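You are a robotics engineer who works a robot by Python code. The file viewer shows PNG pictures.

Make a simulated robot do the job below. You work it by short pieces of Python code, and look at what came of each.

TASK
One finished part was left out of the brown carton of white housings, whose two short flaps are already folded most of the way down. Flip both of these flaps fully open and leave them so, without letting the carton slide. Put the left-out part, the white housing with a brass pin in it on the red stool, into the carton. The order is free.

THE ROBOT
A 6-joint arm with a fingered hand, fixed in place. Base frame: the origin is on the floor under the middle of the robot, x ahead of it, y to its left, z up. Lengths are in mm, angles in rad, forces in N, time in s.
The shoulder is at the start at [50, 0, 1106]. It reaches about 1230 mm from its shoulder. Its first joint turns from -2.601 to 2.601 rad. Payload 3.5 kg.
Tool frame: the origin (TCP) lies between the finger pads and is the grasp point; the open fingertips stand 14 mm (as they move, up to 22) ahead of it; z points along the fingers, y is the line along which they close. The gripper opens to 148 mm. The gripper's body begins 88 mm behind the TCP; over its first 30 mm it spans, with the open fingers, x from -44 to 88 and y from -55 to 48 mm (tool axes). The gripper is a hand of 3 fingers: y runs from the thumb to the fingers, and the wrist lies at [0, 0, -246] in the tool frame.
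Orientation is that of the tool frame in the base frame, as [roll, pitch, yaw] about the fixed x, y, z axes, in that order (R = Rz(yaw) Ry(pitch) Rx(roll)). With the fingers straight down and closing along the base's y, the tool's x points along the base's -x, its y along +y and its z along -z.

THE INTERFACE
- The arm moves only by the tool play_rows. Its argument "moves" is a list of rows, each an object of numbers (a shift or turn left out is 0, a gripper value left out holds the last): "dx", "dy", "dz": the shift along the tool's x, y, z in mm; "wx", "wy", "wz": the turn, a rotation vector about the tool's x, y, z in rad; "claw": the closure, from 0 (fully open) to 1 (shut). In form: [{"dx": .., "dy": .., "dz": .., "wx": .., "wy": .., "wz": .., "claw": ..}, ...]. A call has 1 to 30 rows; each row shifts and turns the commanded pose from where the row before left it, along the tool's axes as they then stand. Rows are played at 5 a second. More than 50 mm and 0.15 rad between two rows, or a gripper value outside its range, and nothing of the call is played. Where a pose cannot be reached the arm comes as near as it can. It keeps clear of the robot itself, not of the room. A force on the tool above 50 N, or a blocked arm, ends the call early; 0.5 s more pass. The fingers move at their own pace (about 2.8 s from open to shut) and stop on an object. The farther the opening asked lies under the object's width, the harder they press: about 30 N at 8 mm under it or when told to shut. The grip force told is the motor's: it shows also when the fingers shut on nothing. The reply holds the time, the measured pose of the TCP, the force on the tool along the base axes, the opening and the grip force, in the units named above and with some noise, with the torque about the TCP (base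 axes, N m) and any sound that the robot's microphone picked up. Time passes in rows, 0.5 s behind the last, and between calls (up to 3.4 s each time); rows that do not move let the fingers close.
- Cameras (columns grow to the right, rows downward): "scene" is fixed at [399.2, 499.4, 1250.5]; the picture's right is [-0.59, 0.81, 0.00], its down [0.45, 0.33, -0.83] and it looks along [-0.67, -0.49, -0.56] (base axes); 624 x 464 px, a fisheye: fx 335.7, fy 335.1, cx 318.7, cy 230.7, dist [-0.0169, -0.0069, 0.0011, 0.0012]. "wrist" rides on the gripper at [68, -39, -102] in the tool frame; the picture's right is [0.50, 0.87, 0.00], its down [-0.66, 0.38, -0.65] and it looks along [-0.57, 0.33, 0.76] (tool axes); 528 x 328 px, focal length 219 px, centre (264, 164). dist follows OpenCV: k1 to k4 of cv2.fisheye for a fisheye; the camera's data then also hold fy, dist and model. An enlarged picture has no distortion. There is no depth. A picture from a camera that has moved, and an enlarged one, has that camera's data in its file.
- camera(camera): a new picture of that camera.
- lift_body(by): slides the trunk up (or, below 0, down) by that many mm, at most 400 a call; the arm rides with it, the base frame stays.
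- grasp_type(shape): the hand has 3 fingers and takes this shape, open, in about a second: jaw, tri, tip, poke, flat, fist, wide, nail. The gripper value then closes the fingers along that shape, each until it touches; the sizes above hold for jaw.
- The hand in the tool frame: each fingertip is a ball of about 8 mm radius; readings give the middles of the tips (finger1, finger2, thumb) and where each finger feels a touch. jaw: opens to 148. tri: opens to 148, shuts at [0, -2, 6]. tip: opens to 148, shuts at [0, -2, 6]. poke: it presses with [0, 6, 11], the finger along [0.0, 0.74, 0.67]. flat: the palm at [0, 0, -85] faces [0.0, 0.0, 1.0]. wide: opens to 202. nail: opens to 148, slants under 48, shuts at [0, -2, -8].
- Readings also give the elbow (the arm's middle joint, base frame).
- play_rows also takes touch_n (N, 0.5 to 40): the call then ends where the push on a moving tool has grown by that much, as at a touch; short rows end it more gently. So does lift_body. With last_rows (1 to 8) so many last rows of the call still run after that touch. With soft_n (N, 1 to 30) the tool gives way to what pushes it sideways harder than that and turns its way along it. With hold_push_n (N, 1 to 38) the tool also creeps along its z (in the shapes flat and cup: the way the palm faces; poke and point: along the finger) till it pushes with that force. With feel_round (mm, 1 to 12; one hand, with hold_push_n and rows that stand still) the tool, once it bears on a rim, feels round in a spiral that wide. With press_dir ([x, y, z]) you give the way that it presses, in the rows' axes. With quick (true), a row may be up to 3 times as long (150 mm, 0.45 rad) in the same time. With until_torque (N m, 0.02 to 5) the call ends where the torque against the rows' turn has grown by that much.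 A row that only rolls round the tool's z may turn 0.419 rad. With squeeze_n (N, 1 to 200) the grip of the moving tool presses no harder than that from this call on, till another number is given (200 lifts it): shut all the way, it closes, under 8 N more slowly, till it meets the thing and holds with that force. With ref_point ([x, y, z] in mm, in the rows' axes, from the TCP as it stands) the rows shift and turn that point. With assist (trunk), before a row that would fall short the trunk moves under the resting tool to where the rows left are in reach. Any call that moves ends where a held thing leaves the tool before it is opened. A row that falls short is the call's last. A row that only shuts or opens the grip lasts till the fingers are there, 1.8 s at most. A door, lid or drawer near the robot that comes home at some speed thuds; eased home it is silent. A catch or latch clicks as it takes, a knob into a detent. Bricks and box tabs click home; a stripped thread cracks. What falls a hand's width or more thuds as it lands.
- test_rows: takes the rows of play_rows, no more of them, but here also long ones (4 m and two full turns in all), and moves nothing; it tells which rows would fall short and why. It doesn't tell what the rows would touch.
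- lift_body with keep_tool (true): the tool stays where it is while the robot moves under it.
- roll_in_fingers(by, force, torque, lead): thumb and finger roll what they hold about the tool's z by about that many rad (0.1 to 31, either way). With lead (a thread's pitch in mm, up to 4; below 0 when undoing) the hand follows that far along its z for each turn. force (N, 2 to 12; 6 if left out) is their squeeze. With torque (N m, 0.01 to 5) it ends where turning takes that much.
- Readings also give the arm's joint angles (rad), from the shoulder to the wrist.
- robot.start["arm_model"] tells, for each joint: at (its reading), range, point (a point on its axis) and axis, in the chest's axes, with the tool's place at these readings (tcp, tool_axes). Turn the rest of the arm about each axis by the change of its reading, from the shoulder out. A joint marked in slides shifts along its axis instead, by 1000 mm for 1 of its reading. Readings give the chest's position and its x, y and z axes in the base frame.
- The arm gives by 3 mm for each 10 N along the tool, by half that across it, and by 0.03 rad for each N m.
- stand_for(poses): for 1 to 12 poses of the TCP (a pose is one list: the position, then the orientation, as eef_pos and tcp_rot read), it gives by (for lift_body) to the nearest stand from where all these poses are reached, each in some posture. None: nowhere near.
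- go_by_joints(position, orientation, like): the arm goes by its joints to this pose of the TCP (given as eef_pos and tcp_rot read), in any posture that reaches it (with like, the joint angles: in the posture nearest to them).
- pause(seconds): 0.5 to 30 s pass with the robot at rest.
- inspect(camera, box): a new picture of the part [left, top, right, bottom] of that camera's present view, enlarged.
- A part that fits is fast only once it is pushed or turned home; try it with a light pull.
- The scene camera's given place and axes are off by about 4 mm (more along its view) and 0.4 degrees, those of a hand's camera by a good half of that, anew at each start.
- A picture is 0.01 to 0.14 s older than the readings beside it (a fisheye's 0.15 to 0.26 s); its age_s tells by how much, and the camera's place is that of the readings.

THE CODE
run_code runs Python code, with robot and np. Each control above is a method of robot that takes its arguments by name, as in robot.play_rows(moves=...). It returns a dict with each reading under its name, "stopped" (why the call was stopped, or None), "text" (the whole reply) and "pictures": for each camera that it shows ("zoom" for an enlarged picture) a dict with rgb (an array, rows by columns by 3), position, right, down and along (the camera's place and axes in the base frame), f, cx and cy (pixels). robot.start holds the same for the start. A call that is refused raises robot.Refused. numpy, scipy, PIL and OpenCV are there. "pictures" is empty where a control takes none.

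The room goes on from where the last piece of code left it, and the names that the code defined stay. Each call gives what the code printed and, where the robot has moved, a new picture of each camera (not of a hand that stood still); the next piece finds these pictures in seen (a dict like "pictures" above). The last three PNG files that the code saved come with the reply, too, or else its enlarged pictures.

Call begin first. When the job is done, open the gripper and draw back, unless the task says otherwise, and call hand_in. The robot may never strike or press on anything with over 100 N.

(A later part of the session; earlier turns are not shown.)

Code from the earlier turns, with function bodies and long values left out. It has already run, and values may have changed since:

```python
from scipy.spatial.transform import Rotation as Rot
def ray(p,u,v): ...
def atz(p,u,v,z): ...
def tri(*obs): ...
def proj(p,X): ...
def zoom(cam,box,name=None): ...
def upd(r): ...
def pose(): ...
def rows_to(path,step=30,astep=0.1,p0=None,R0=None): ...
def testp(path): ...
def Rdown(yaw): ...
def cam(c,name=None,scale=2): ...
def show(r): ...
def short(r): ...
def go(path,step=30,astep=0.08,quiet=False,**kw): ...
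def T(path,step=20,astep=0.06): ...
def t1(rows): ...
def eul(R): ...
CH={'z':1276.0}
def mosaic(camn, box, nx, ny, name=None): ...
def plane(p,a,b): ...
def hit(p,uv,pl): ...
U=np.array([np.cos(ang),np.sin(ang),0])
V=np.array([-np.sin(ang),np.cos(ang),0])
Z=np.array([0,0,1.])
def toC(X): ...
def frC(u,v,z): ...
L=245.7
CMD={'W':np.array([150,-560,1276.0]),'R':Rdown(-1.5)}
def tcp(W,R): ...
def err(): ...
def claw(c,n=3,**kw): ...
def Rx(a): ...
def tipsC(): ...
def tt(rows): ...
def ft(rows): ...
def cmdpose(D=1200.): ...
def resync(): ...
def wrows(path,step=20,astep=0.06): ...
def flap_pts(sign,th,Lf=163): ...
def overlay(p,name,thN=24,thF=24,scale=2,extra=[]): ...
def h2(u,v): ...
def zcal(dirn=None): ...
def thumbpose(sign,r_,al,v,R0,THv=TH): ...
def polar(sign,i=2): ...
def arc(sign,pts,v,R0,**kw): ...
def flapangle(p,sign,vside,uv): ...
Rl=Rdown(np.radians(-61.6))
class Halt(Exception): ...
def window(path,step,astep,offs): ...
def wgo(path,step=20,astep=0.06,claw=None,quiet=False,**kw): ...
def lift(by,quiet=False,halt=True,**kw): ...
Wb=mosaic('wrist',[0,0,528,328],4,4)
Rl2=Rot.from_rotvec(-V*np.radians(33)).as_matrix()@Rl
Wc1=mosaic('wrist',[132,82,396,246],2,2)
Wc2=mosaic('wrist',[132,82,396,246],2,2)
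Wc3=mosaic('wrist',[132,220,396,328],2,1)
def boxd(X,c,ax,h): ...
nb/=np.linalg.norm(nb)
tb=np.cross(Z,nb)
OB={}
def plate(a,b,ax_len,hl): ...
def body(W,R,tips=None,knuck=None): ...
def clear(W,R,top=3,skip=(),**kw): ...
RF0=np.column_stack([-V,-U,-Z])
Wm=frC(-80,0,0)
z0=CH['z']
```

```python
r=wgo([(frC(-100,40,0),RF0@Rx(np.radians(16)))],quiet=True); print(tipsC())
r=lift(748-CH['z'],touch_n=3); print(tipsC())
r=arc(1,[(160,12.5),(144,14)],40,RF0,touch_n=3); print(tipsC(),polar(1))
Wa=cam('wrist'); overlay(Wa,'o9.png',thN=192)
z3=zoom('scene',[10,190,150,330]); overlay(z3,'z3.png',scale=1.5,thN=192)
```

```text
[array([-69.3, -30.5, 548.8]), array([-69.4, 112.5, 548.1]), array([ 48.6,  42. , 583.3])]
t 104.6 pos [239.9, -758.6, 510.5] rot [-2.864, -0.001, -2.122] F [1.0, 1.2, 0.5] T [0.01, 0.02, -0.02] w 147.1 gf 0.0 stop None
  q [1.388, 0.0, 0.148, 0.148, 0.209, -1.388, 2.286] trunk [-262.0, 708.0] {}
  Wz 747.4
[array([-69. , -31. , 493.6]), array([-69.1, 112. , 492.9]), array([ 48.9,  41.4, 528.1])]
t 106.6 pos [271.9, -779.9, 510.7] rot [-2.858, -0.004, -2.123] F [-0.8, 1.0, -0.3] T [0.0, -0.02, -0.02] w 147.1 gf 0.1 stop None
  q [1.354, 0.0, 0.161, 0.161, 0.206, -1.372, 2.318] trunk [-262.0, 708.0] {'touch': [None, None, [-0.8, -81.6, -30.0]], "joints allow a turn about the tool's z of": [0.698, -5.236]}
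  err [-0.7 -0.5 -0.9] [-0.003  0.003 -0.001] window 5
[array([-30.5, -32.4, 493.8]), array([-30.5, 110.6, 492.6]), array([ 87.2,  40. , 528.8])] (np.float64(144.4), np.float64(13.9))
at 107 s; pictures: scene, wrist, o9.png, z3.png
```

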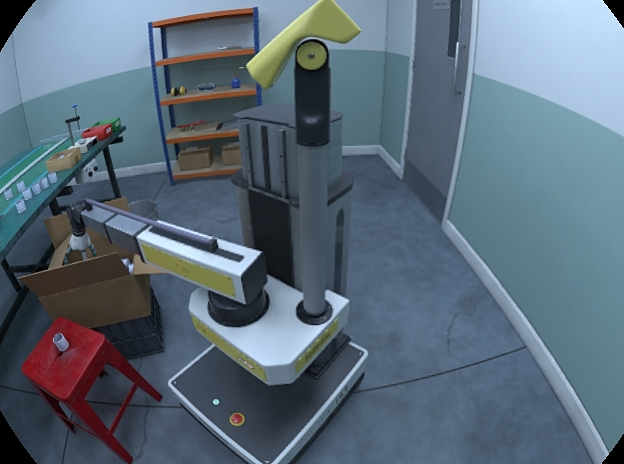

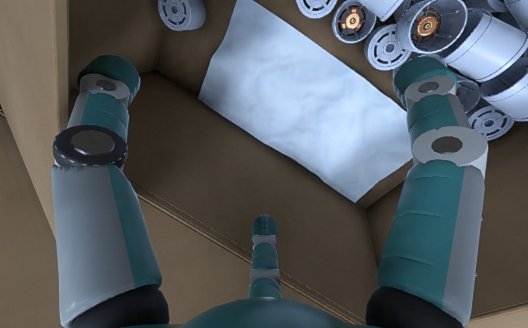

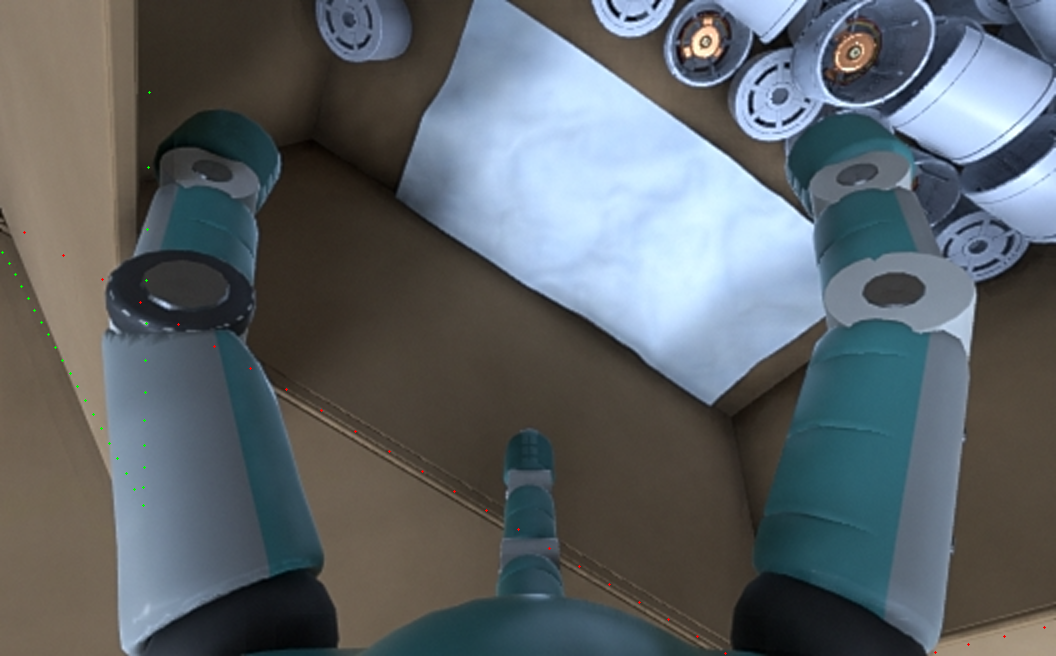

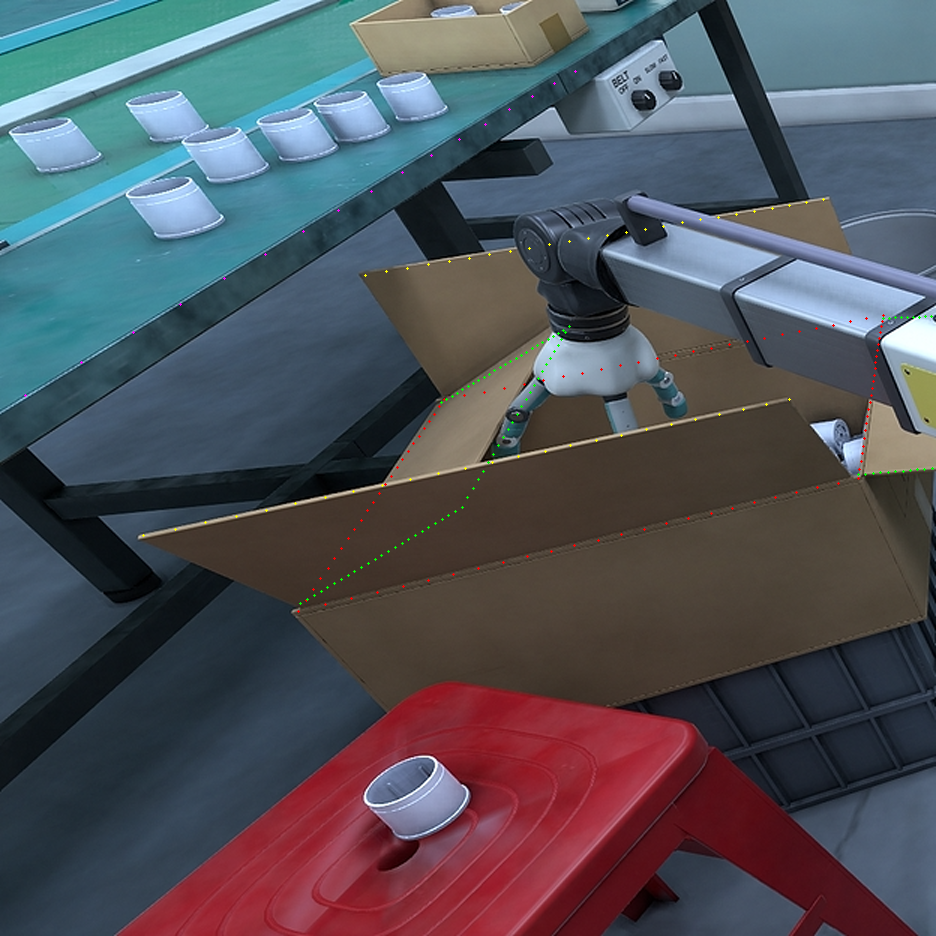

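```python
r=arc(1,[(141,19),(138,25),(136,32),(135,40),(135,48),(135,56)],40,RF0,touch_n=3); print(tipsC(),polar(1))
r=arc(1,[(133,65),(131,75),(130,85),(130,95)],40,RF0,touch_n=3); print(tipsC(),polar(1))
Wa=cam('wrist'); overlay(Wa,'o9.png',thN=192,thF=99)
z3=zoom('scene',[0,190,150,340]); overlay(z3,'z3.png',scale=1.5,thN=192,thF=99)
```

```text
t 111.0 pos [339.7, -819.4, 557.3] rot [-2.447, -0.003, -2.123] F [-0.4, 1.1, 0.0] T [-0.03, 0.01, -0.01] w 147.0 gf 0.1 stop None
  q [1.361, 0.0, 0.157, 0.157, 0.539, -1.114, 2.201] trunk [-262.0, 708.0] {'touch': [None, None, [-4.6, -88.8, 11.5]], "joints allow a turn about the tool's z of": [0.698, -5.061]}
  err [ 1.   0.7 -0.2] [-0.004 -0.001 -0.001] window 7
[array([ 57.9, -30.6, 526.9]), array([ 58.2, 112.4, 525.8]), array([151.8,  42. , 606. ])] (np.float64(135.1), np.float64(56.0))
t 115.4 pos [416.6, -868.4, 571.2] rot [-2.372, 0.001, -2.12] F [0.5, -0.5, -0.1] T [0.02, -0.01, -0.02] w 147.0 gf 0.0 stop None
  q [1.295, 0.0, 0.185, 0.185, 0.579, -1.033, 2.234] trunk [-262.0, 708.0] {"joints allow a turn about the tool's z of": [0.698, -5.236]}
  err [ 0.5 -0.7 -0.1] [0.002 0.002 0.002] window 7
[array([151.6, -32. , 538.5]), array([151.6, 111. , 538.1]), array([239.1,  40.6, 624.7])] (np.float64(131.2), np.float64(95.2))
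at 115 s; pictures: scene, wrist, o9.png, z3.png
```

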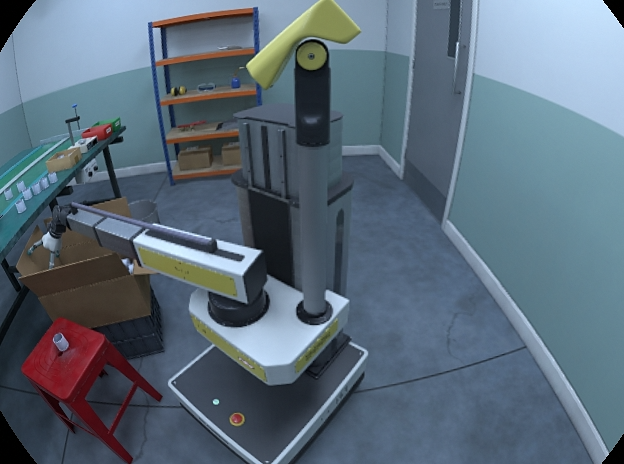

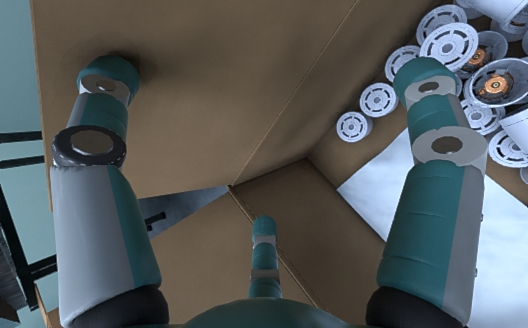

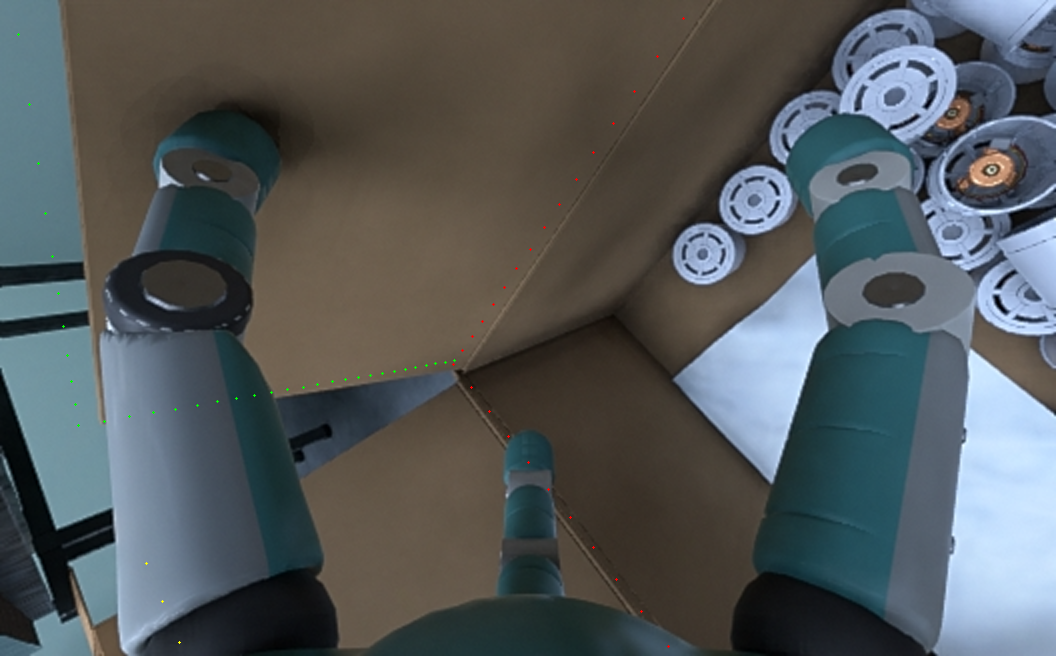

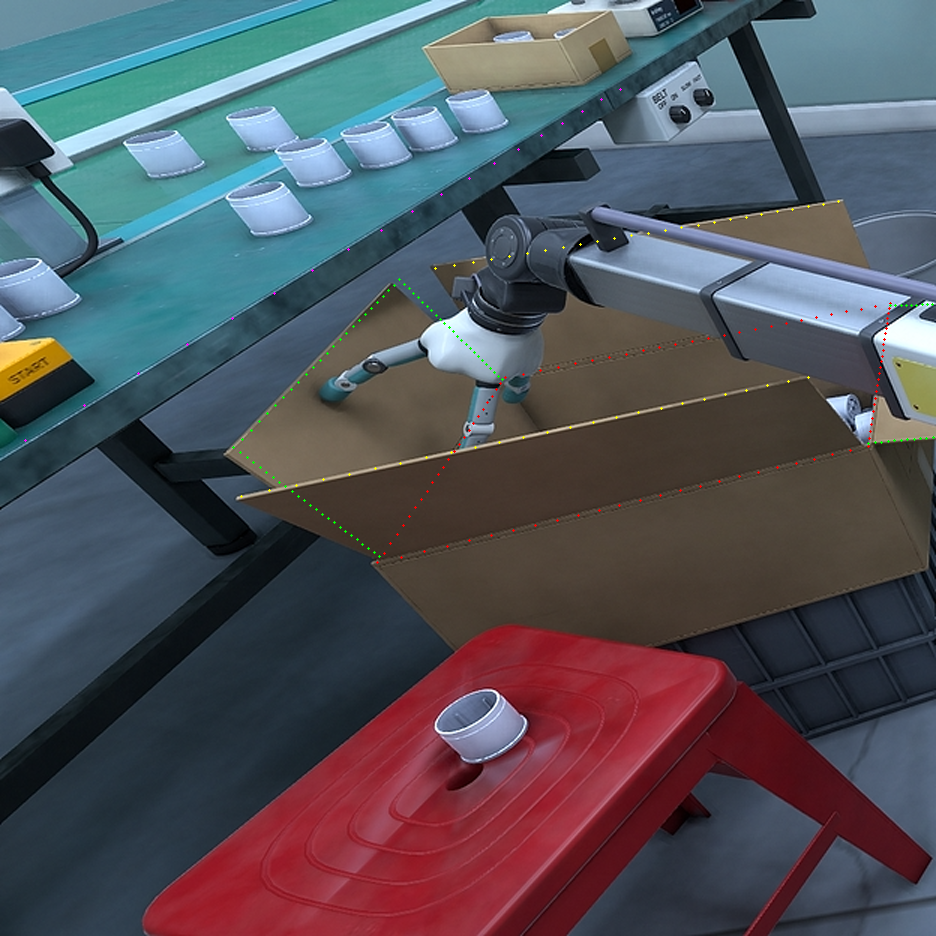

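```python
r=arc(1,[(130,104),(130,112),(130,120),(130,126)],40,RF0,touch_n=3); print(tipsC(),polar(1))
z3=zoom('scene',[0,190,150,340]); overlay(z3,'z2.png',scale=1.5,thN=192,thF=131)
r=wgo([(CMD['W']-U*130,CMD['R'])],step=15); print(tipsC())
r=claw(1.0,n=8,squeeze_n=10); show(r); print(r['fingertips'])
Wa=cam('wrist'); overlay(Wa,'o9.png',thN=192,thF=127)
z3=zoom('scene',[20,190,110,280]); overlay(z3,'z3.png',scale=1.5,thN=192,thF=127)
```

```text
t 118.3 pos [468.4, -899.0, 553.4] rot [-2.478, 0.003, -2.123] F [0.9, 1.0, 0.7] T [-0.02, -0.01, -0.01] w 147.0 gf 0.1 stop None
  q [1.232, 0.0, 0.215, 0.215, 0.461, -1.075, 2.34] trunk [-262.0, 708.0] {"joints allow a turn about the tool's z of": [0.524, -5.236]}
  err [ 1.5 -0.1 -0.5] [ 0.002 -0.003 -0.001] window 8
[array([208.3, -30.7, 523.4]), array([208.6, 112.3, 523.2]), array([304.6,  41.4, 600. ])] (np.float64(131.2), np.float64(126.1))
t 120.4 pos [355.4, -832.3, 553.8] rot [-2.475, 0.004, -2.121] F [0.2, 0.4, -0.2] T [-0.03, -0.01, -0.02] w 147.0 gf 0.0 stop None
  q [1.34, 0.0, 0.166, 0.166, 0.511, -1.122, 2.232] trunk [-262.0, 708.0] {"joints allow a turn about the tool's z of": [0.698, -5.236]}
  err [-0.7 -1.5  0.3] [ 0.001 -0.006  0.001] window 6
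[array([ 77.3, -33.2, 523.6]), array([ 77.3, 109.8, 523.6]), array([173.2,  39. , 600.6])]
t 127.0 pos [355.5, -832.5, 553.6] rot [-2.476, 0.002, -2.121] F [0.4, -0.4, -0.1] T [-0.03, -0.03, 0.0] w 0.0 gf 10.0 stop None
  q [1.34, 0.0, 0.168, 0.168, 0.51, -1.124, 2.234] trunk [-262.0, 708.0] {'mean force': [-0.02, -0.05, 0.05], "joints allow a turn about the tool's z of": [0.698, -5.236]}
[[4.9, 3.4, 7.1], [-6.5, 3.2, 6.8], [0.2, -7.0, 6.1]]
at 127 s; pictures: scene, wrist, z2.png, o9.png, z3.png
```

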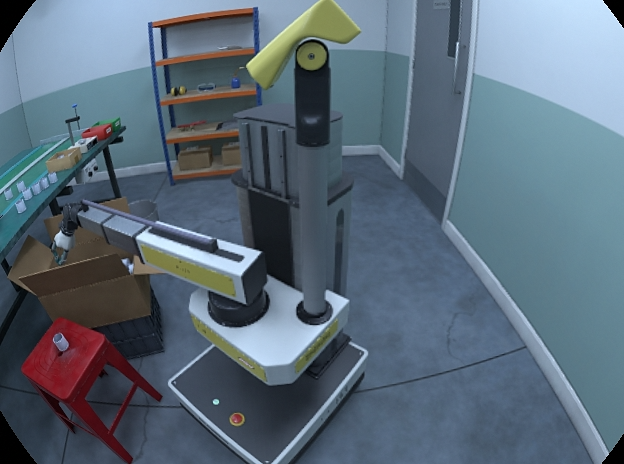

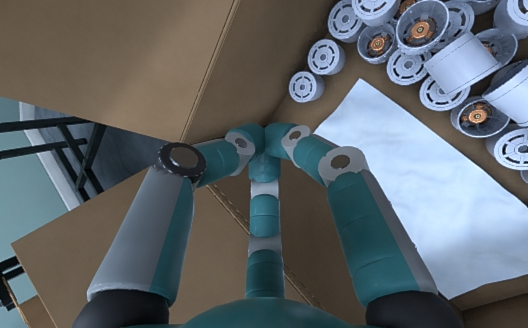

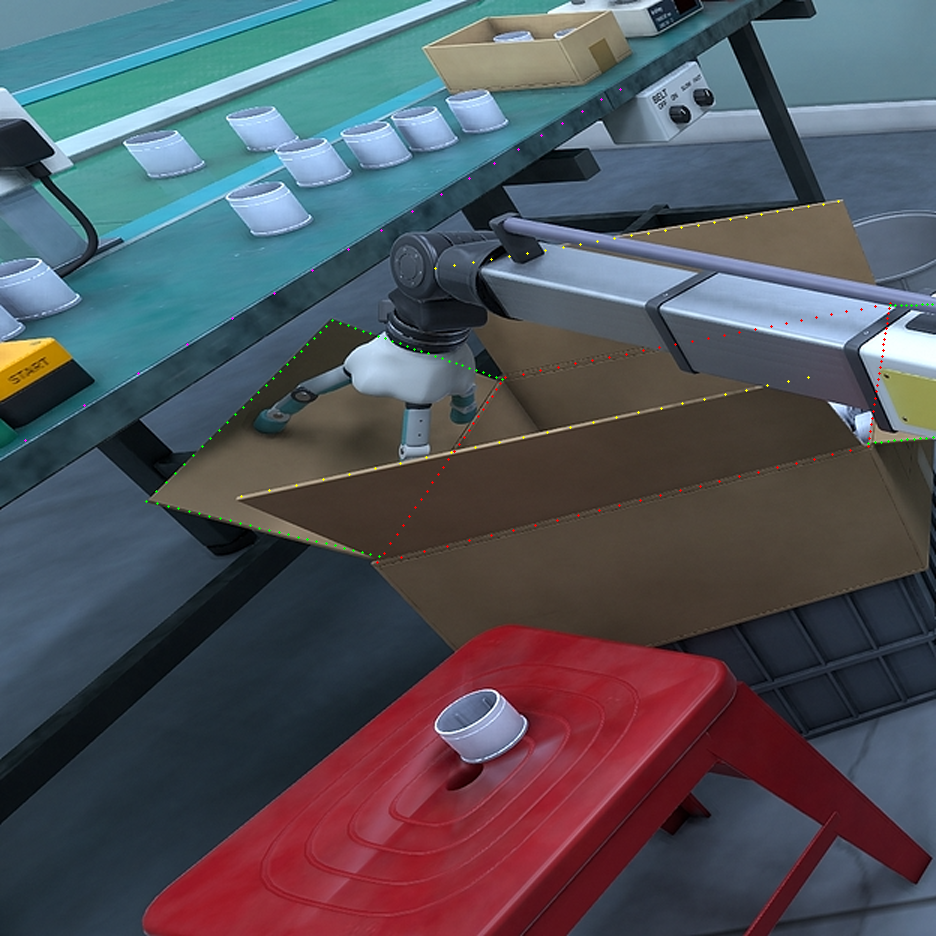

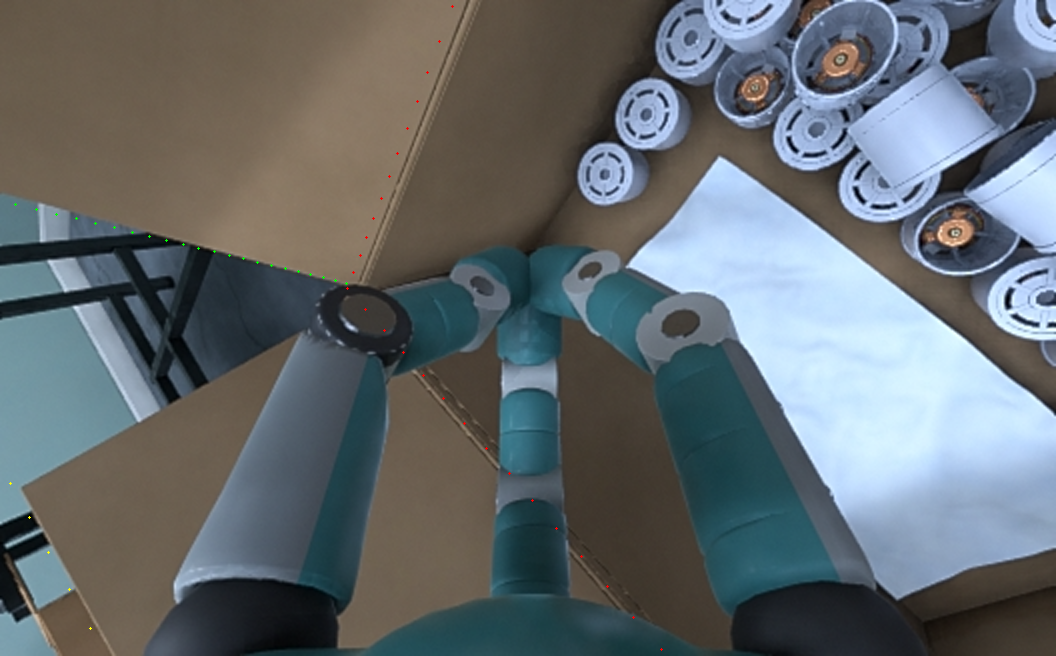

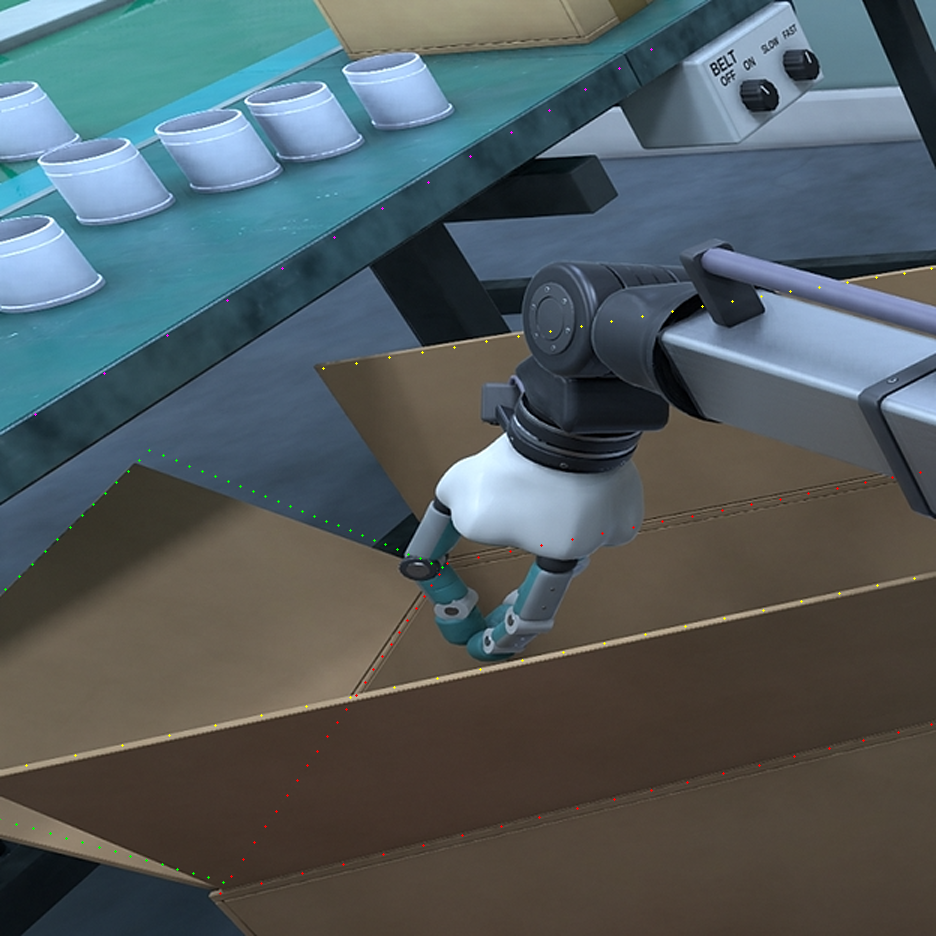

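```python
SH=dict(tips=[[6,4,7],[-6,4,7],[0,-7,6]],knuck=[[37,21,-34],[-37,21,-34],[0,-42,-34]])
def Rfrom(zdir,R0):
    zdir=zdir/np.linalg.norm(zdir); ax=np.cross(R0[:,2],zdir); a=np.arcsin(min(1,np.linalg.norm(ax)))
    return Rot.from_rotvec(ax/np.linalg.norm(ax)*a).as_matrix()@R0 if a>1e-6 else R0
def tippose(X,Wz,az,R0,LL=L+7):
    c=(Wz-X[2])/LL; h=np.sqrt(1-c*c); zd=h*(np.cos(az)*U+np.sin(az)*V)-c*Z
    return X-zd*LL,Rfrom(zd,R0),np.degrees(np.arccos(c))
res=[]
for Wz in [700,710,720,730]:
  for d in [75,90,105]:
    for vt in [70,90,110,125]:
      for az in [0,-10,-20,-30]:
        W_,R_,ph=tippose(frC(227+d,vt,503),Wz,np.radians(az),RF0)
        c=clear(W_,R_,**SH); res.append((c[0][0],Wz,d,vt,az,round(ph),toC(W_).round().tolist(),round(np.hypot(W_[0]-50,W_[1])),c))
for d in [75,90,105]:
    for x in sorted([x for x in res if x[2]==d],reverse=True)[:5]: print(x)
```

```text
(22, 710, 75, 90, -30, 35, [176.0, 162.0, 710.0], 877, [(22, 'bench', 'wrist'), (24, 'L+', 'arm'), (27, 'beam', 'cam')])
(17, 720, 75, 125, -10, 31, [174.0, 147.0, 720.0], 883, [(17, 'L+', 'f1'), (20, 'bench', 'wrist'), (32, 'wF', 'f1')])
(17, 710, 75, 110, -20, 35, [166.0, 160.0, 710.0], 869, [(17, 'L+', 'palm'), (28, 'wF', 'f1'), (31, 'w+', 'f1')])
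(16, 720, 75, 125, 0, 31, [173.0, 125.0, 720.0], 892, [(16, 'bench', 'wrist'), (22, 'L+', 'f1'), (33, 'wF', 'f1')])
(16, 720, 75, 110, -10, 31, [174.0, 132.0, 720.0], 890, [(16, 'bench', 'wrist'), (24, 'L+', 'arm'), (32, 'wF', 'f1')])
(17, 710, 90, 125, -10, 35, [174.0, 150.0, 710.0], 881, [(17, 'L+', 'arm'), (21, 'bench', 'wrist'), (36, 'beam', 'cable')])
(17, 710, 90, 110, -20, 35, [181.0, 160.0, 710.0], 882, [(17, 'bench', 'wrist'), (20, 'L+', 'arm'), (31, 'beam', 'cable')])
(14, 710, 90, 125, 0, 35, [172.0, 125.0, 710.0], 892, [(14, 'L+', 'arm'), (17, 'bench', 'wrist'), (39, 'beam', 'cable')])
(14, 710, 90, 110, -10, 35, [174.0, 135.0, 710.0], 889, [(14, 'L+', 'arm'), (17, 'bench', 'wrist'), (34, 'beam', 'cable')])
(14, 700, 90, 110, -20, 39, [168.0, 164.0, 700.0], 869, [(14, 'L+', 'arm'), (32, 'bench', 'wrist'), (33, 'beam', 'cam')])
(14, 700, 105, 110, -20, 39, [183.0, 164.0, 700.0], 882, [(14, 'L+', 'arm'), (18, 'bench', 'wrist'), (32, 'beam', 'cable')])
(10, 700, 105, 125, -20, 39, [183.0, 179.0, 700.0], 875, [(10, 'L+', 'palm'), (22, 'bench', 'wrist'), (33, 'beam', 'cam')])
(9, 700, 105, 125, -10, 39, [176.0, 152.0, 700.0], 882, [(9, 'L+', 'arm'), (21, 'bench', 'wrist'), (37, 'beam', 'cable')])
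(8, 700, 105, 90, -30, 39, [195.0, 169.0, 700.0], 890, [(8, 'bench', 'wrist'), (14, 'L+', 'arm'), (26, 'beam', 'cable')])
(7, 710, 105, 125, -10, 35, [189.0, 150.0, 710.0], 894, [(7, 'bench', 'wrist'), (18, 'L+', 'arm'), (31, 'beam', 'cable')])
at 127 s; pictures: none, as the robot has not moved
```

```python
def tiparc(r_,al,vt): 
    al=np.radians(al); return frC(227.3-r_*np.cos(al),vt,494+r_*np.sin(al))
res=[]
for Wz in [620,640,660,680,700,720]:
  for d in [90,110]:
    for vt in [60,100,130]:
      for az in [-30,-45,-60,-75,-90]:
       for roll in [0]:
        R0=Rot.from_euler('z',np.radians(roll)).as_matrix()@RF0
        cs=[]
        for al in [125,140,160,176]:
            W_,R_,ph=tippose(tiparc(d,al,vt),Wz,np.radians(az),R0)
            cs.append(clear(W_,R_,top=1,**SH)[0])
        res.append((min(cs)[0],Wz,d,vt,az,round(ph),toC(W_).round().tolist(),round(np.hypot(W_[0]-50,W_[1])),cs))
for x in sorted(res,reverse=True)[:12]: print(x)
```

```text
(6, 700, 90, 60, -30, 38, [183.0, 137.0, 700.0], 895, [(13, 'L+', 'arm'), (11, 'L+', 'arm'), (9, 'L+', 'arm'), (6, 'L+', 'arm')])
(1, 620, 90, 130, -90, 62, [317.0, 353.0, 620.0], 938, [(1, 'beam', 'cam'), (11, 'beam', 'cam'), (19, 'beam', 'wrist'), (14, 'beam', 'wrist')])
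(1, 620, 90, 60, -90, 62, [317.0, 283.0, 620.0], 958, [(1, 'beam', 'cam'), (11, 'beam', 'cam'), (9, 'beam', 'wrist'), (6, 'beam', 'wrist')])
(0, 620, 90, 100, -90, 62, [317.0, 323.0, 620.0], 946, [(0, 'L+', 'palm'), (11, 'beam', 'cam'), (14, 'beam', 'wrist'), (10, 'beam', 'wrist')])
(-2, 700, 90, 100, -30, 38, [183.0, 177.0, 700.0], 876, [(-2, 'L+', 'wrist'), (0, 'L+', 'wrist'), (6, 'L+', 'wrist'), (14, 'L+', 'arm')])
(-3, 680, 110, 60, -30, 45, [182.0, 150.0, 680.0], 888, [(0, 'L+', 'arm'), (-1, 'L+', 'arm'), (-1, 'L+', 'arm'), (-3, 'L+', 'arm')])
(-3, 680, 90, 60, -30, 45, [163.0, 149.0, 680.0], 872, [(-3, 'L+', 'arm'), (-2, 'L+', 'arm'), (-1, 'L+', 'arm'), (-3, 'L+', 'arm')])
(-4, 700, 110, 100, -30, 38, [201.0, 178.0, 700.0], 891, [(-4, 'L+', 'wrist'), (-2, 'L+', 'wrist'), (4, 'L+', 'wrist'), (4, 'bench', 'wrist')])
(-4, 700, 90, 60, -45, 38, [208.0, 169.0, 700.0], 901, [(-4, 'L+', 'wrist'), (-1, 'L+', 'wrist'), (3, 'beam', 'cam'), (-4, 'bench', 'wrist')])
(-6, 700, 110, 60, -30, 38, [201.0, 138.0, 700.0], 911, [(6, 'bench', 'cam'), (8, 'beam', 'cam'), (3, 'beam', 'cam'), (-6, 'bench', 'wrist')])
(-6, 640, 90, 130, -90, 56, [317.0, 341.0, 640.0], 941, [(-6, 'beam', 'cam'), (4, 'beam', 'cam'), (2, 'beam', 'wrist'), (-4, 'beam', 'wrist')])
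(-7, 660, 90, 60, -30, 51, [147.0, 158.0, 660.0], 854, [(-7, 'L+', 'wrist'), (-4, 'L+', 'wrist'), (-2, 'L+', 'arm'), (-3, 'L+', 'arm')])
at 127 s; pictures: none, as the robot has not moved
```

```python
res=[]
for Wz in [708,714,720,726]:
  for d in [70,78]:
    for vt in [85,95,105,115]:
      for az in [0,-8,-16,-24]:
        cs=[]
        for al in [115,135,155,175]:
            W_,R_,ph=tippose(tiparc(d,al,vt),Wz,np.radians(az),RF0)
            cs.append(clear(W_,R_,top=1,**SH)[0])
        res.append((min(cs)[0],Wz,d,vt,az,round(ph),toC(W_).round().tolist(),cs))
for d in [70,78]:
  for x in sorted([x for x in res if x[2]==d],reverse=True)[:5]: print(x)
print(toC(CMD['W']))
```

```text
(21, 714, 70, 105, -16, 32, [168.0, 142.0, 714.0], [(22, 'L+', 'arm'), (22, 'L+', 'arm'), (21, 'L+', 'arm'), (21, 'L+', 'arm')])
(20, 714, 70, 95, -24, 32, [174.0, 150.0, 714.0], [(26, 'L+', 'wrist'), (27, 'L+', 'arm'), (20, 'beam', 'cam'), (20, 'L+', 'arm')])
(18, 714, 70, 115, 0, 32, [162.0, 115.0, 714.0], [(18, 'L+', 'arm'), (18, 'L+', 'arm'), (18, 'L+', 'arm'), (18, 'L+', 'arm')])
(18, 714, 70, 115, -8, 32, [164.0, 134.0, 714.0], [(18, 'L+', 'arm'), (18, 'L+', 'arm'), (19, 'L+', 'arm'), (18, 'L+', 'arm')])
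(18, 714, 70, 105, 0, 32, [162.0, 105.0, 714.0], [(18, 'L+', 'arm'), (18, 'L+', 'arm'), (18, 'L+', 'arm'), (18, 'L+', 'arm')])
(19, 708, 78, 95, -24, 35, [173.0, 154.0, 708.0], [(19, 'L+', 'wrist'), (22, 'L+', 'arm'), (19, 'beam', 'cam'), (19, 'L+', 'arm')])
(18, 714, 78, 115, -8, 32, [171.0, 134.0, 714.0], [(18, 'L+', 'arm'), (18, 'L+', 'arm'), (19, 'L+', 'arm'), (18, 'L+', 'arm')])
(18, 714, 78, 115, -16, 32, [175.0, 152.0, 714.0], [(20, 'L+', 'f1'), (18, 'L+', 'f1'), (18, 'L+', 'f1'), (19, 'L+', 'palm')])
(18, 714, 78, 105, -16, 32, [175.0, 142.0, 714.0], [(22, 'L+', 'arm'), (22, 'L+', 'arm'), (20, 'beam', 'cam'), (18, 'bench', 'wrist')])
(17, 714, 78, 105, -8, 32, [171.0, 124.0, 714.0], [(18, 'L+', 'arm'), (18, 'L+', 'arm'), (18, 'L+', 'arm'), (17, 'bench', 'wrist')])
[-45.638  40.    747.37 ]
at 127 s; pictures: none, as the robot has not moved
```

```python
WZ=716;AZ=np.radians(-14);VT=105
W_,R_,ph=tippose(frC(215,VT,566),WZ,AZ,RF0); print(toC(W_),ph,clear(W_,R_,**SH))
r=wgo([(W_,R_)],step=12,astep=0.04,touch_n=3); print(tipsC())
r=lift(WZ-CH['z'],touch_n=3); print(tipsC())
z3=zoom('scene',[0,190,120,310]); overlay(z3,'z3.png',scale=1.5,thN=192,thF=130)
```

```text
[ 17.676 154.198 716.   ] 53.587872838137606 [(20, 'L+', 'arm'), (57, 'wF', 'f1'), (61, 'w+', 'f1')]
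t 132.7 pos [479.3, -827.4, 601.1] rot [-2.216, -0.192, -2.218] F [-0.4, -0.4, 0.0] T [-0.02, 0.02, 0.0] w 0.0 gf 9.5 stop None
  q [1.171, 0.0, 0.154, 0.154, 0.469, -0.724, 2.307] trunk [-262.0, 708.0] {"joints allow a turn about the tool's z of": [0.698, -5.236]}
  err [-0.4  1.5 -1.2] [ 0.    -0.006  0.003] window 7
[array([211.5, 101. , 595.2]), array([212.4, 112.2, 593.3]), array([217.5, 106.7, 603. ])]
t 135.2 pos [480.1, -828.3, 571.1] rot [-2.222, -0.191, -2.215] F [-0.8, 0.8, 0.2] T [0.02, -0.02, -0.01] w 0.0 gf 9.8 stop None
  q [1.171, 0.0, 0.154, 0.154, 0.466, -0.728, 2.311] trunk [-230.0, 740.0] {}
  Wz 715.6
[array([212.6, 100.6, 565.1]), array([213.5, 111.9, 563.3]), array([218.7, 106.4, 573. ])]
at 135 s; pictures: scene, wrist, z3.png
```

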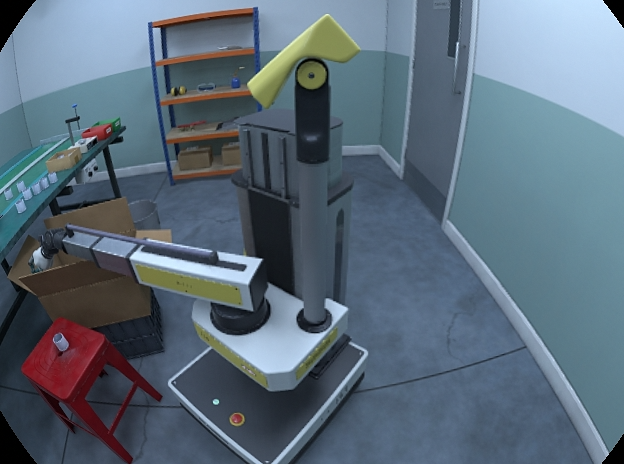

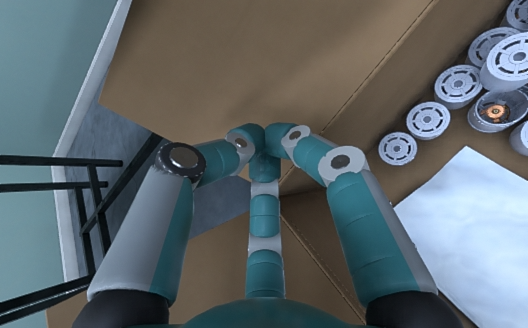

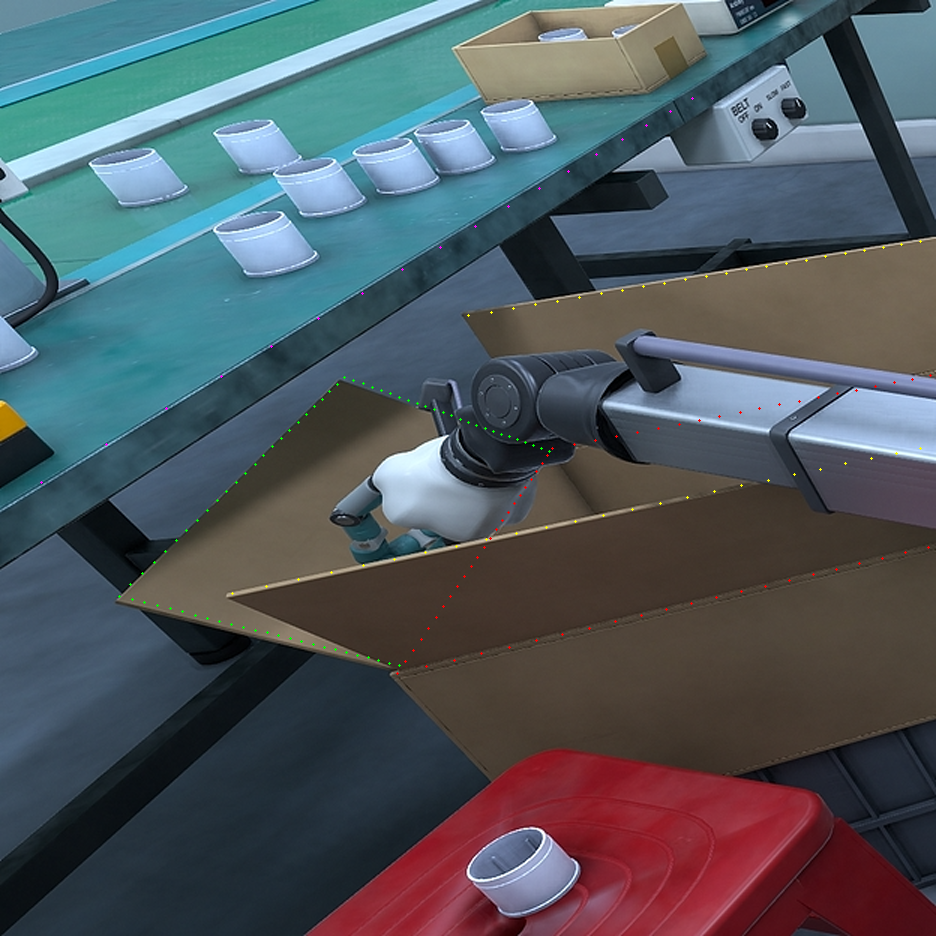

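```python
def press(als,d=76):
    path=[tippose(tiparc(d,al,VT),CH['z'],AZ,RF0)[:2] for al in als]
    print([clear(*x,top=2,**SH) for x in path[-1:]])
    r=wgo(path,step=7,astep=0.035,touch_n=3); print(tipsC()); return r
r=press([110,120,130,140,148])
r=upd(robot.pause(seconds=1)); print(r['mean force'])
z3=zoom('scene',[0,200,110,310]); overlay(z3,'z3.png',scale=1.5,thN=192,thF=157)
```

```text
[[(21, 'L+', 'arm'), (23, 'beam', 'cam')]]
t 139.2 pos [544.2, -869.0, 538.4] rot [-2.391, -0.167, -2.187] F [0.0, -0.3, 0.5] T [-0.01, 0.05, 0.02] w 0.0 gf 9.9 stop None
  q [1.105, 0.0, 0.199, 0.199, 0.288, -0.85, 2.477] trunk [-230.0, 740.0] {"joints allow a turn about the tool's z of": [0.524, -5.411]}
  err [-1.4  0.7 -0.9] [0.005 0.003 0.002] window 9
[array([287.5,  99.8, 531.8]), array([288.1, 111.1, 530.3]), array([294.8, 105.3, 538.7])]
[0.18, -0.29, 0.11]
at 140 s; pictures: scene, wrist, z3.png
```

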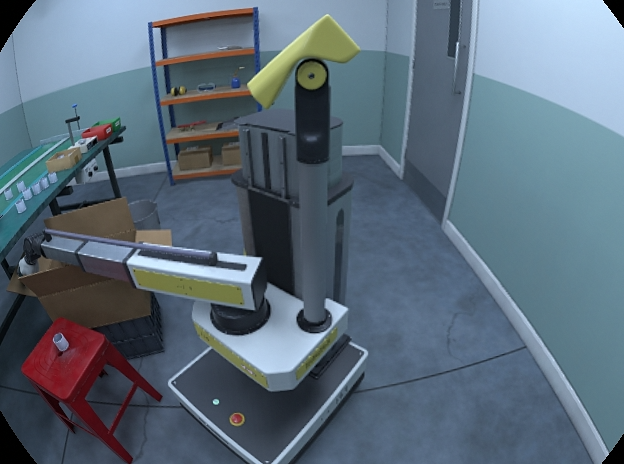

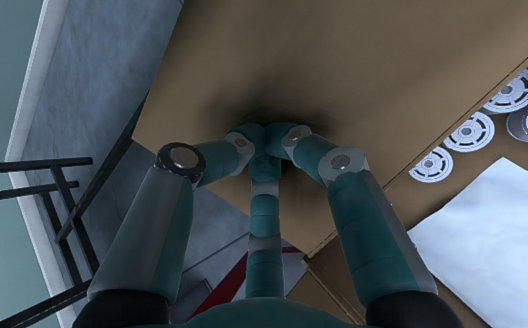

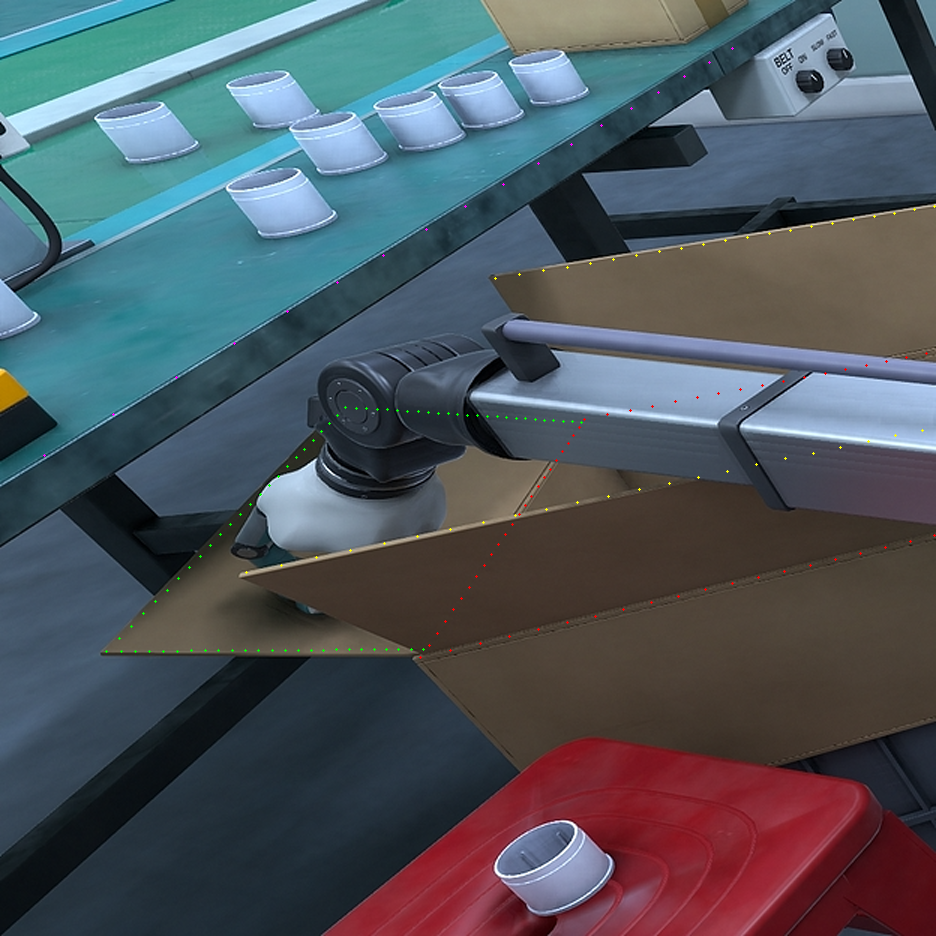

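```python
r=press([156,164,171,176],d=72)
r=upd(robot.pause(seconds=1)); print(r['mean force'])
z3=zoom('scene',[0,200,110,310]); overlay(z3,'z2.png',scale=1.5,thN=192,thF=184)
path=[tippose(tiparc(72,al,VT),CH['z'],AZ,RF0)[:2] for al in [160,140,120]]+[tippose(frC(200,VT,566),CH['z'],AZ,RF0)[:2]]
r=wgo(path,step=12,astep=0.05); print(tipsC())
z3=zoom('scene',[0,200,110,310]); overlay(z3,'z3.png',scale=1.5,thN=192,thF=184)
```

```text
[[(19, 'bench', 'wrist'), (20, 'L+', 'arm')]]
t 142.3 pos [554.0, -875.7, 506.3] rot [-2.614, -0.127, -2.154] F [0.3, 0.0, -0.2] T [0.03, 0.01, 0.01] w 0.0 gf 10.3 stop None
  q [1.084, 0.0, 0.223, 0.223, 0.169, -1.052, 2.562] trunk [-230.0, 740.0] {"joints allow a turn about the tool's z of": [0.349, -5.585]}
  err [ 1.3 -1.3  0.9] [-0.001  0.002  0.002] window 8
[array([297.8,  99.6, 499.1]), array([298.2, 110.9, 498.1]), array([306.5, 104.7, 504.6])]
[0.02, -0.3, 0.15]
t 146.6 pos [466.3, -820.5, 568.6] rot [-2.224, -0.195, -2.216] F [0.3, -0.2, -0.4] T [0.03, 0.0, 0.03] w 0.0 gf 10.0 stop None
  q [1.182, 0.0, 0.148, 0.148, 0.471, -0.733, 2.297] trunk [-230.0, 740.0] {"joints allow a turn about the tool's z of": [0.698, -5.236]}
  err [-0.6  0.5 -0.8] [0.003 0.002 0.003] window 7
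[array([196.7, 100. , 562.7]), array([197.7, 111.2, 560.8]), array([202.8, 105.8, 570.5])]
at 147 s; pictures: scene, wrist, z2.png, z3.png
```

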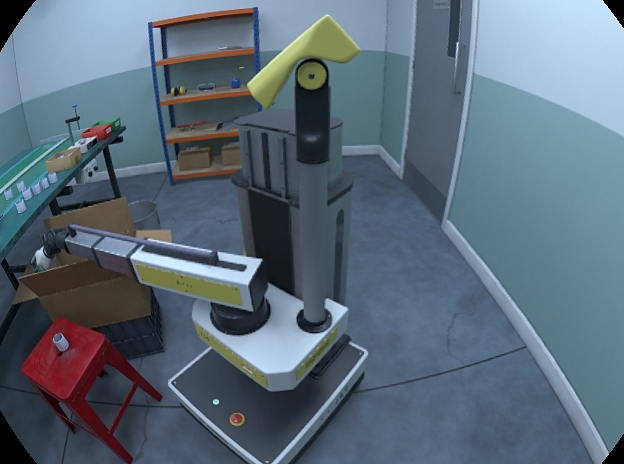

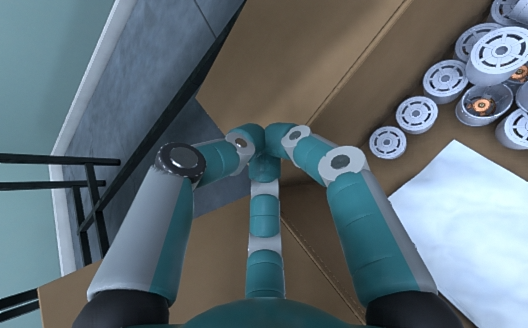

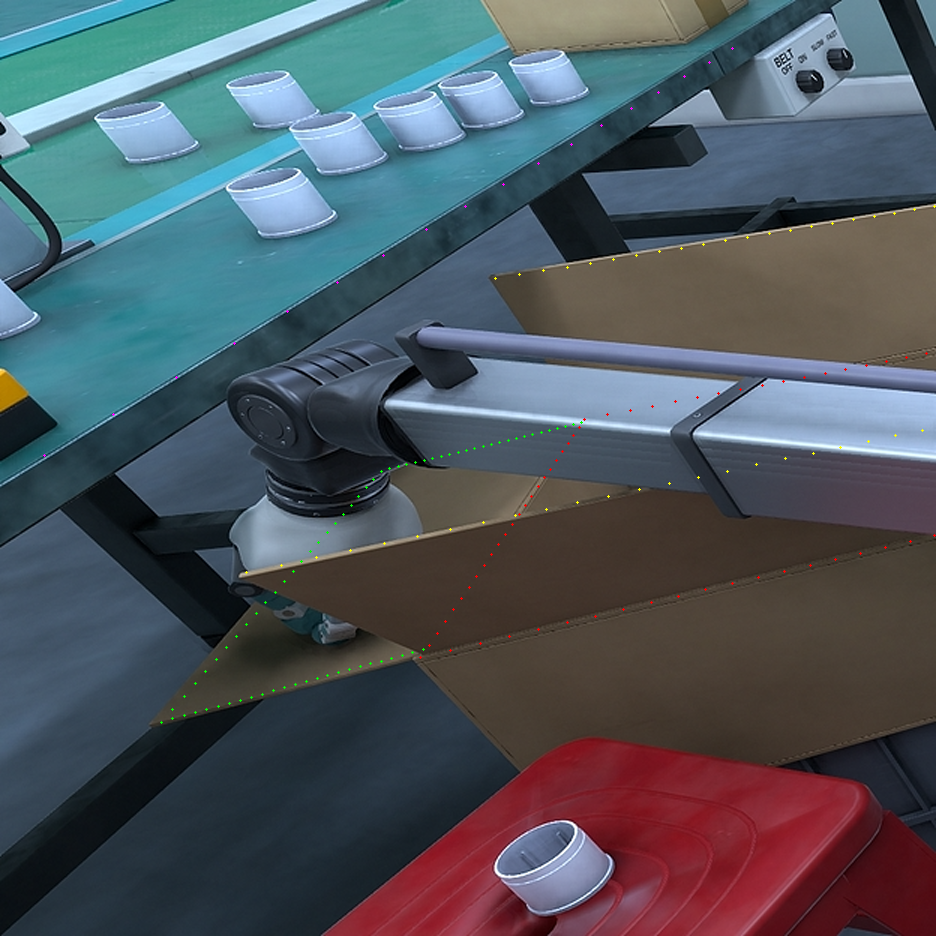

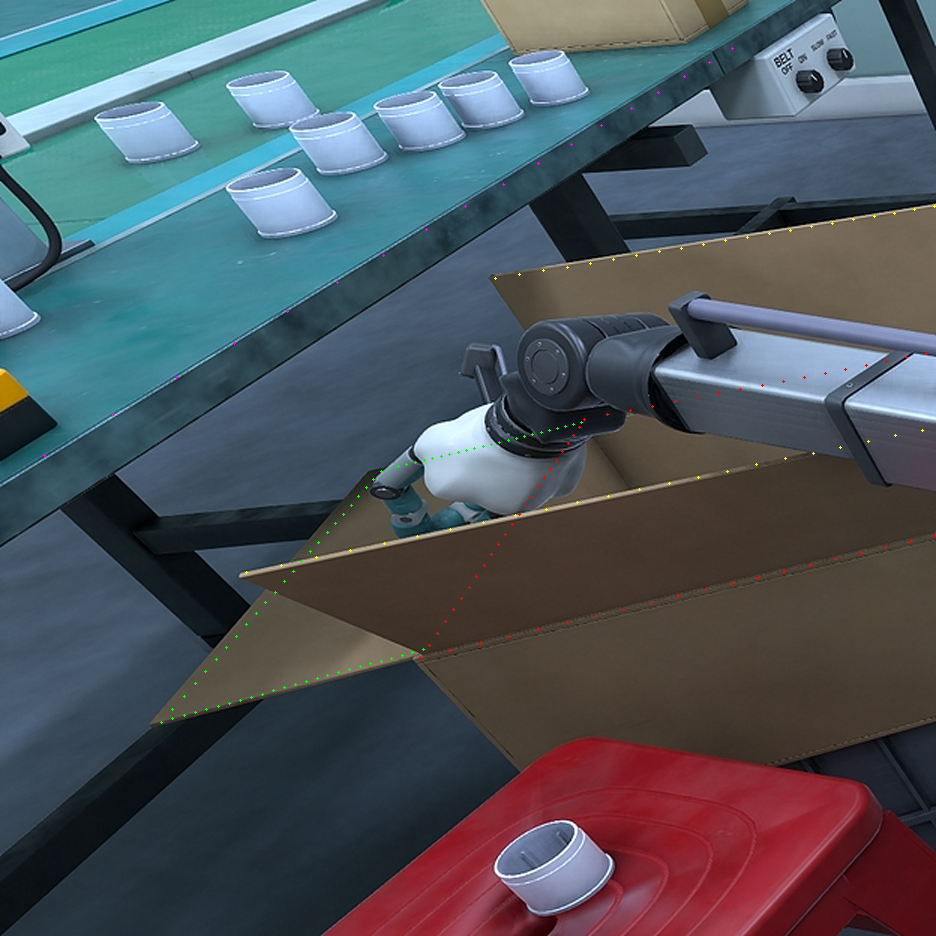

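```python
r=lift(35,quiet=True)
r=wgo([(frC(-60,60,0),RF0@Rx(np.radians(25)))],step=20,astep=0.06,quiet=True); print(tipsC())
r=lift(960-CH['z'],quiet=True)
r=claw(0.0,n=2)
Wm=frC(-60,40,0)
r=wgo([(Wm,Rdown(np.radians(58.4-360+90)))],astep=0.12,step=30); print(tipsC())
Wd=mosaic('wrist',[60,0,470,240],3,2); overlay(Wd,'o9.png',thN=192,thF=183,scale=1)
```

```text
[array([ 41.5,  54.7, 520.2]), array([ 41.5,  66.1, 520.6]), array([ 50.5,  59.5, 525.6])]
t 157.4 pos [217.6, -743.9, 713.6] rot [-3.14, -0.001, -0.551] F [-0.8, -0.2, 0.5] T [0.04, -0.03, 0.03] w 147.4 gf 0.1 stop None
  q [1.351, 0.0, 0.161, 0.161, 0.003, -1.571, 0.77] trunk [-474.0, 496.0] {"joints allow a turn about the tool's z of": [0.0, 0.0]}
  err [2.3 0.3 0.1] [ 0.001 -0.002  0.001] window 4
[array([ 12.6,   1.2, 707.9]), array([-128.3,    0.2,  707.5]), array([-58.2, 123.3, 707.2])]
at 157 s; pictures: scene, wrist, o9.png
```

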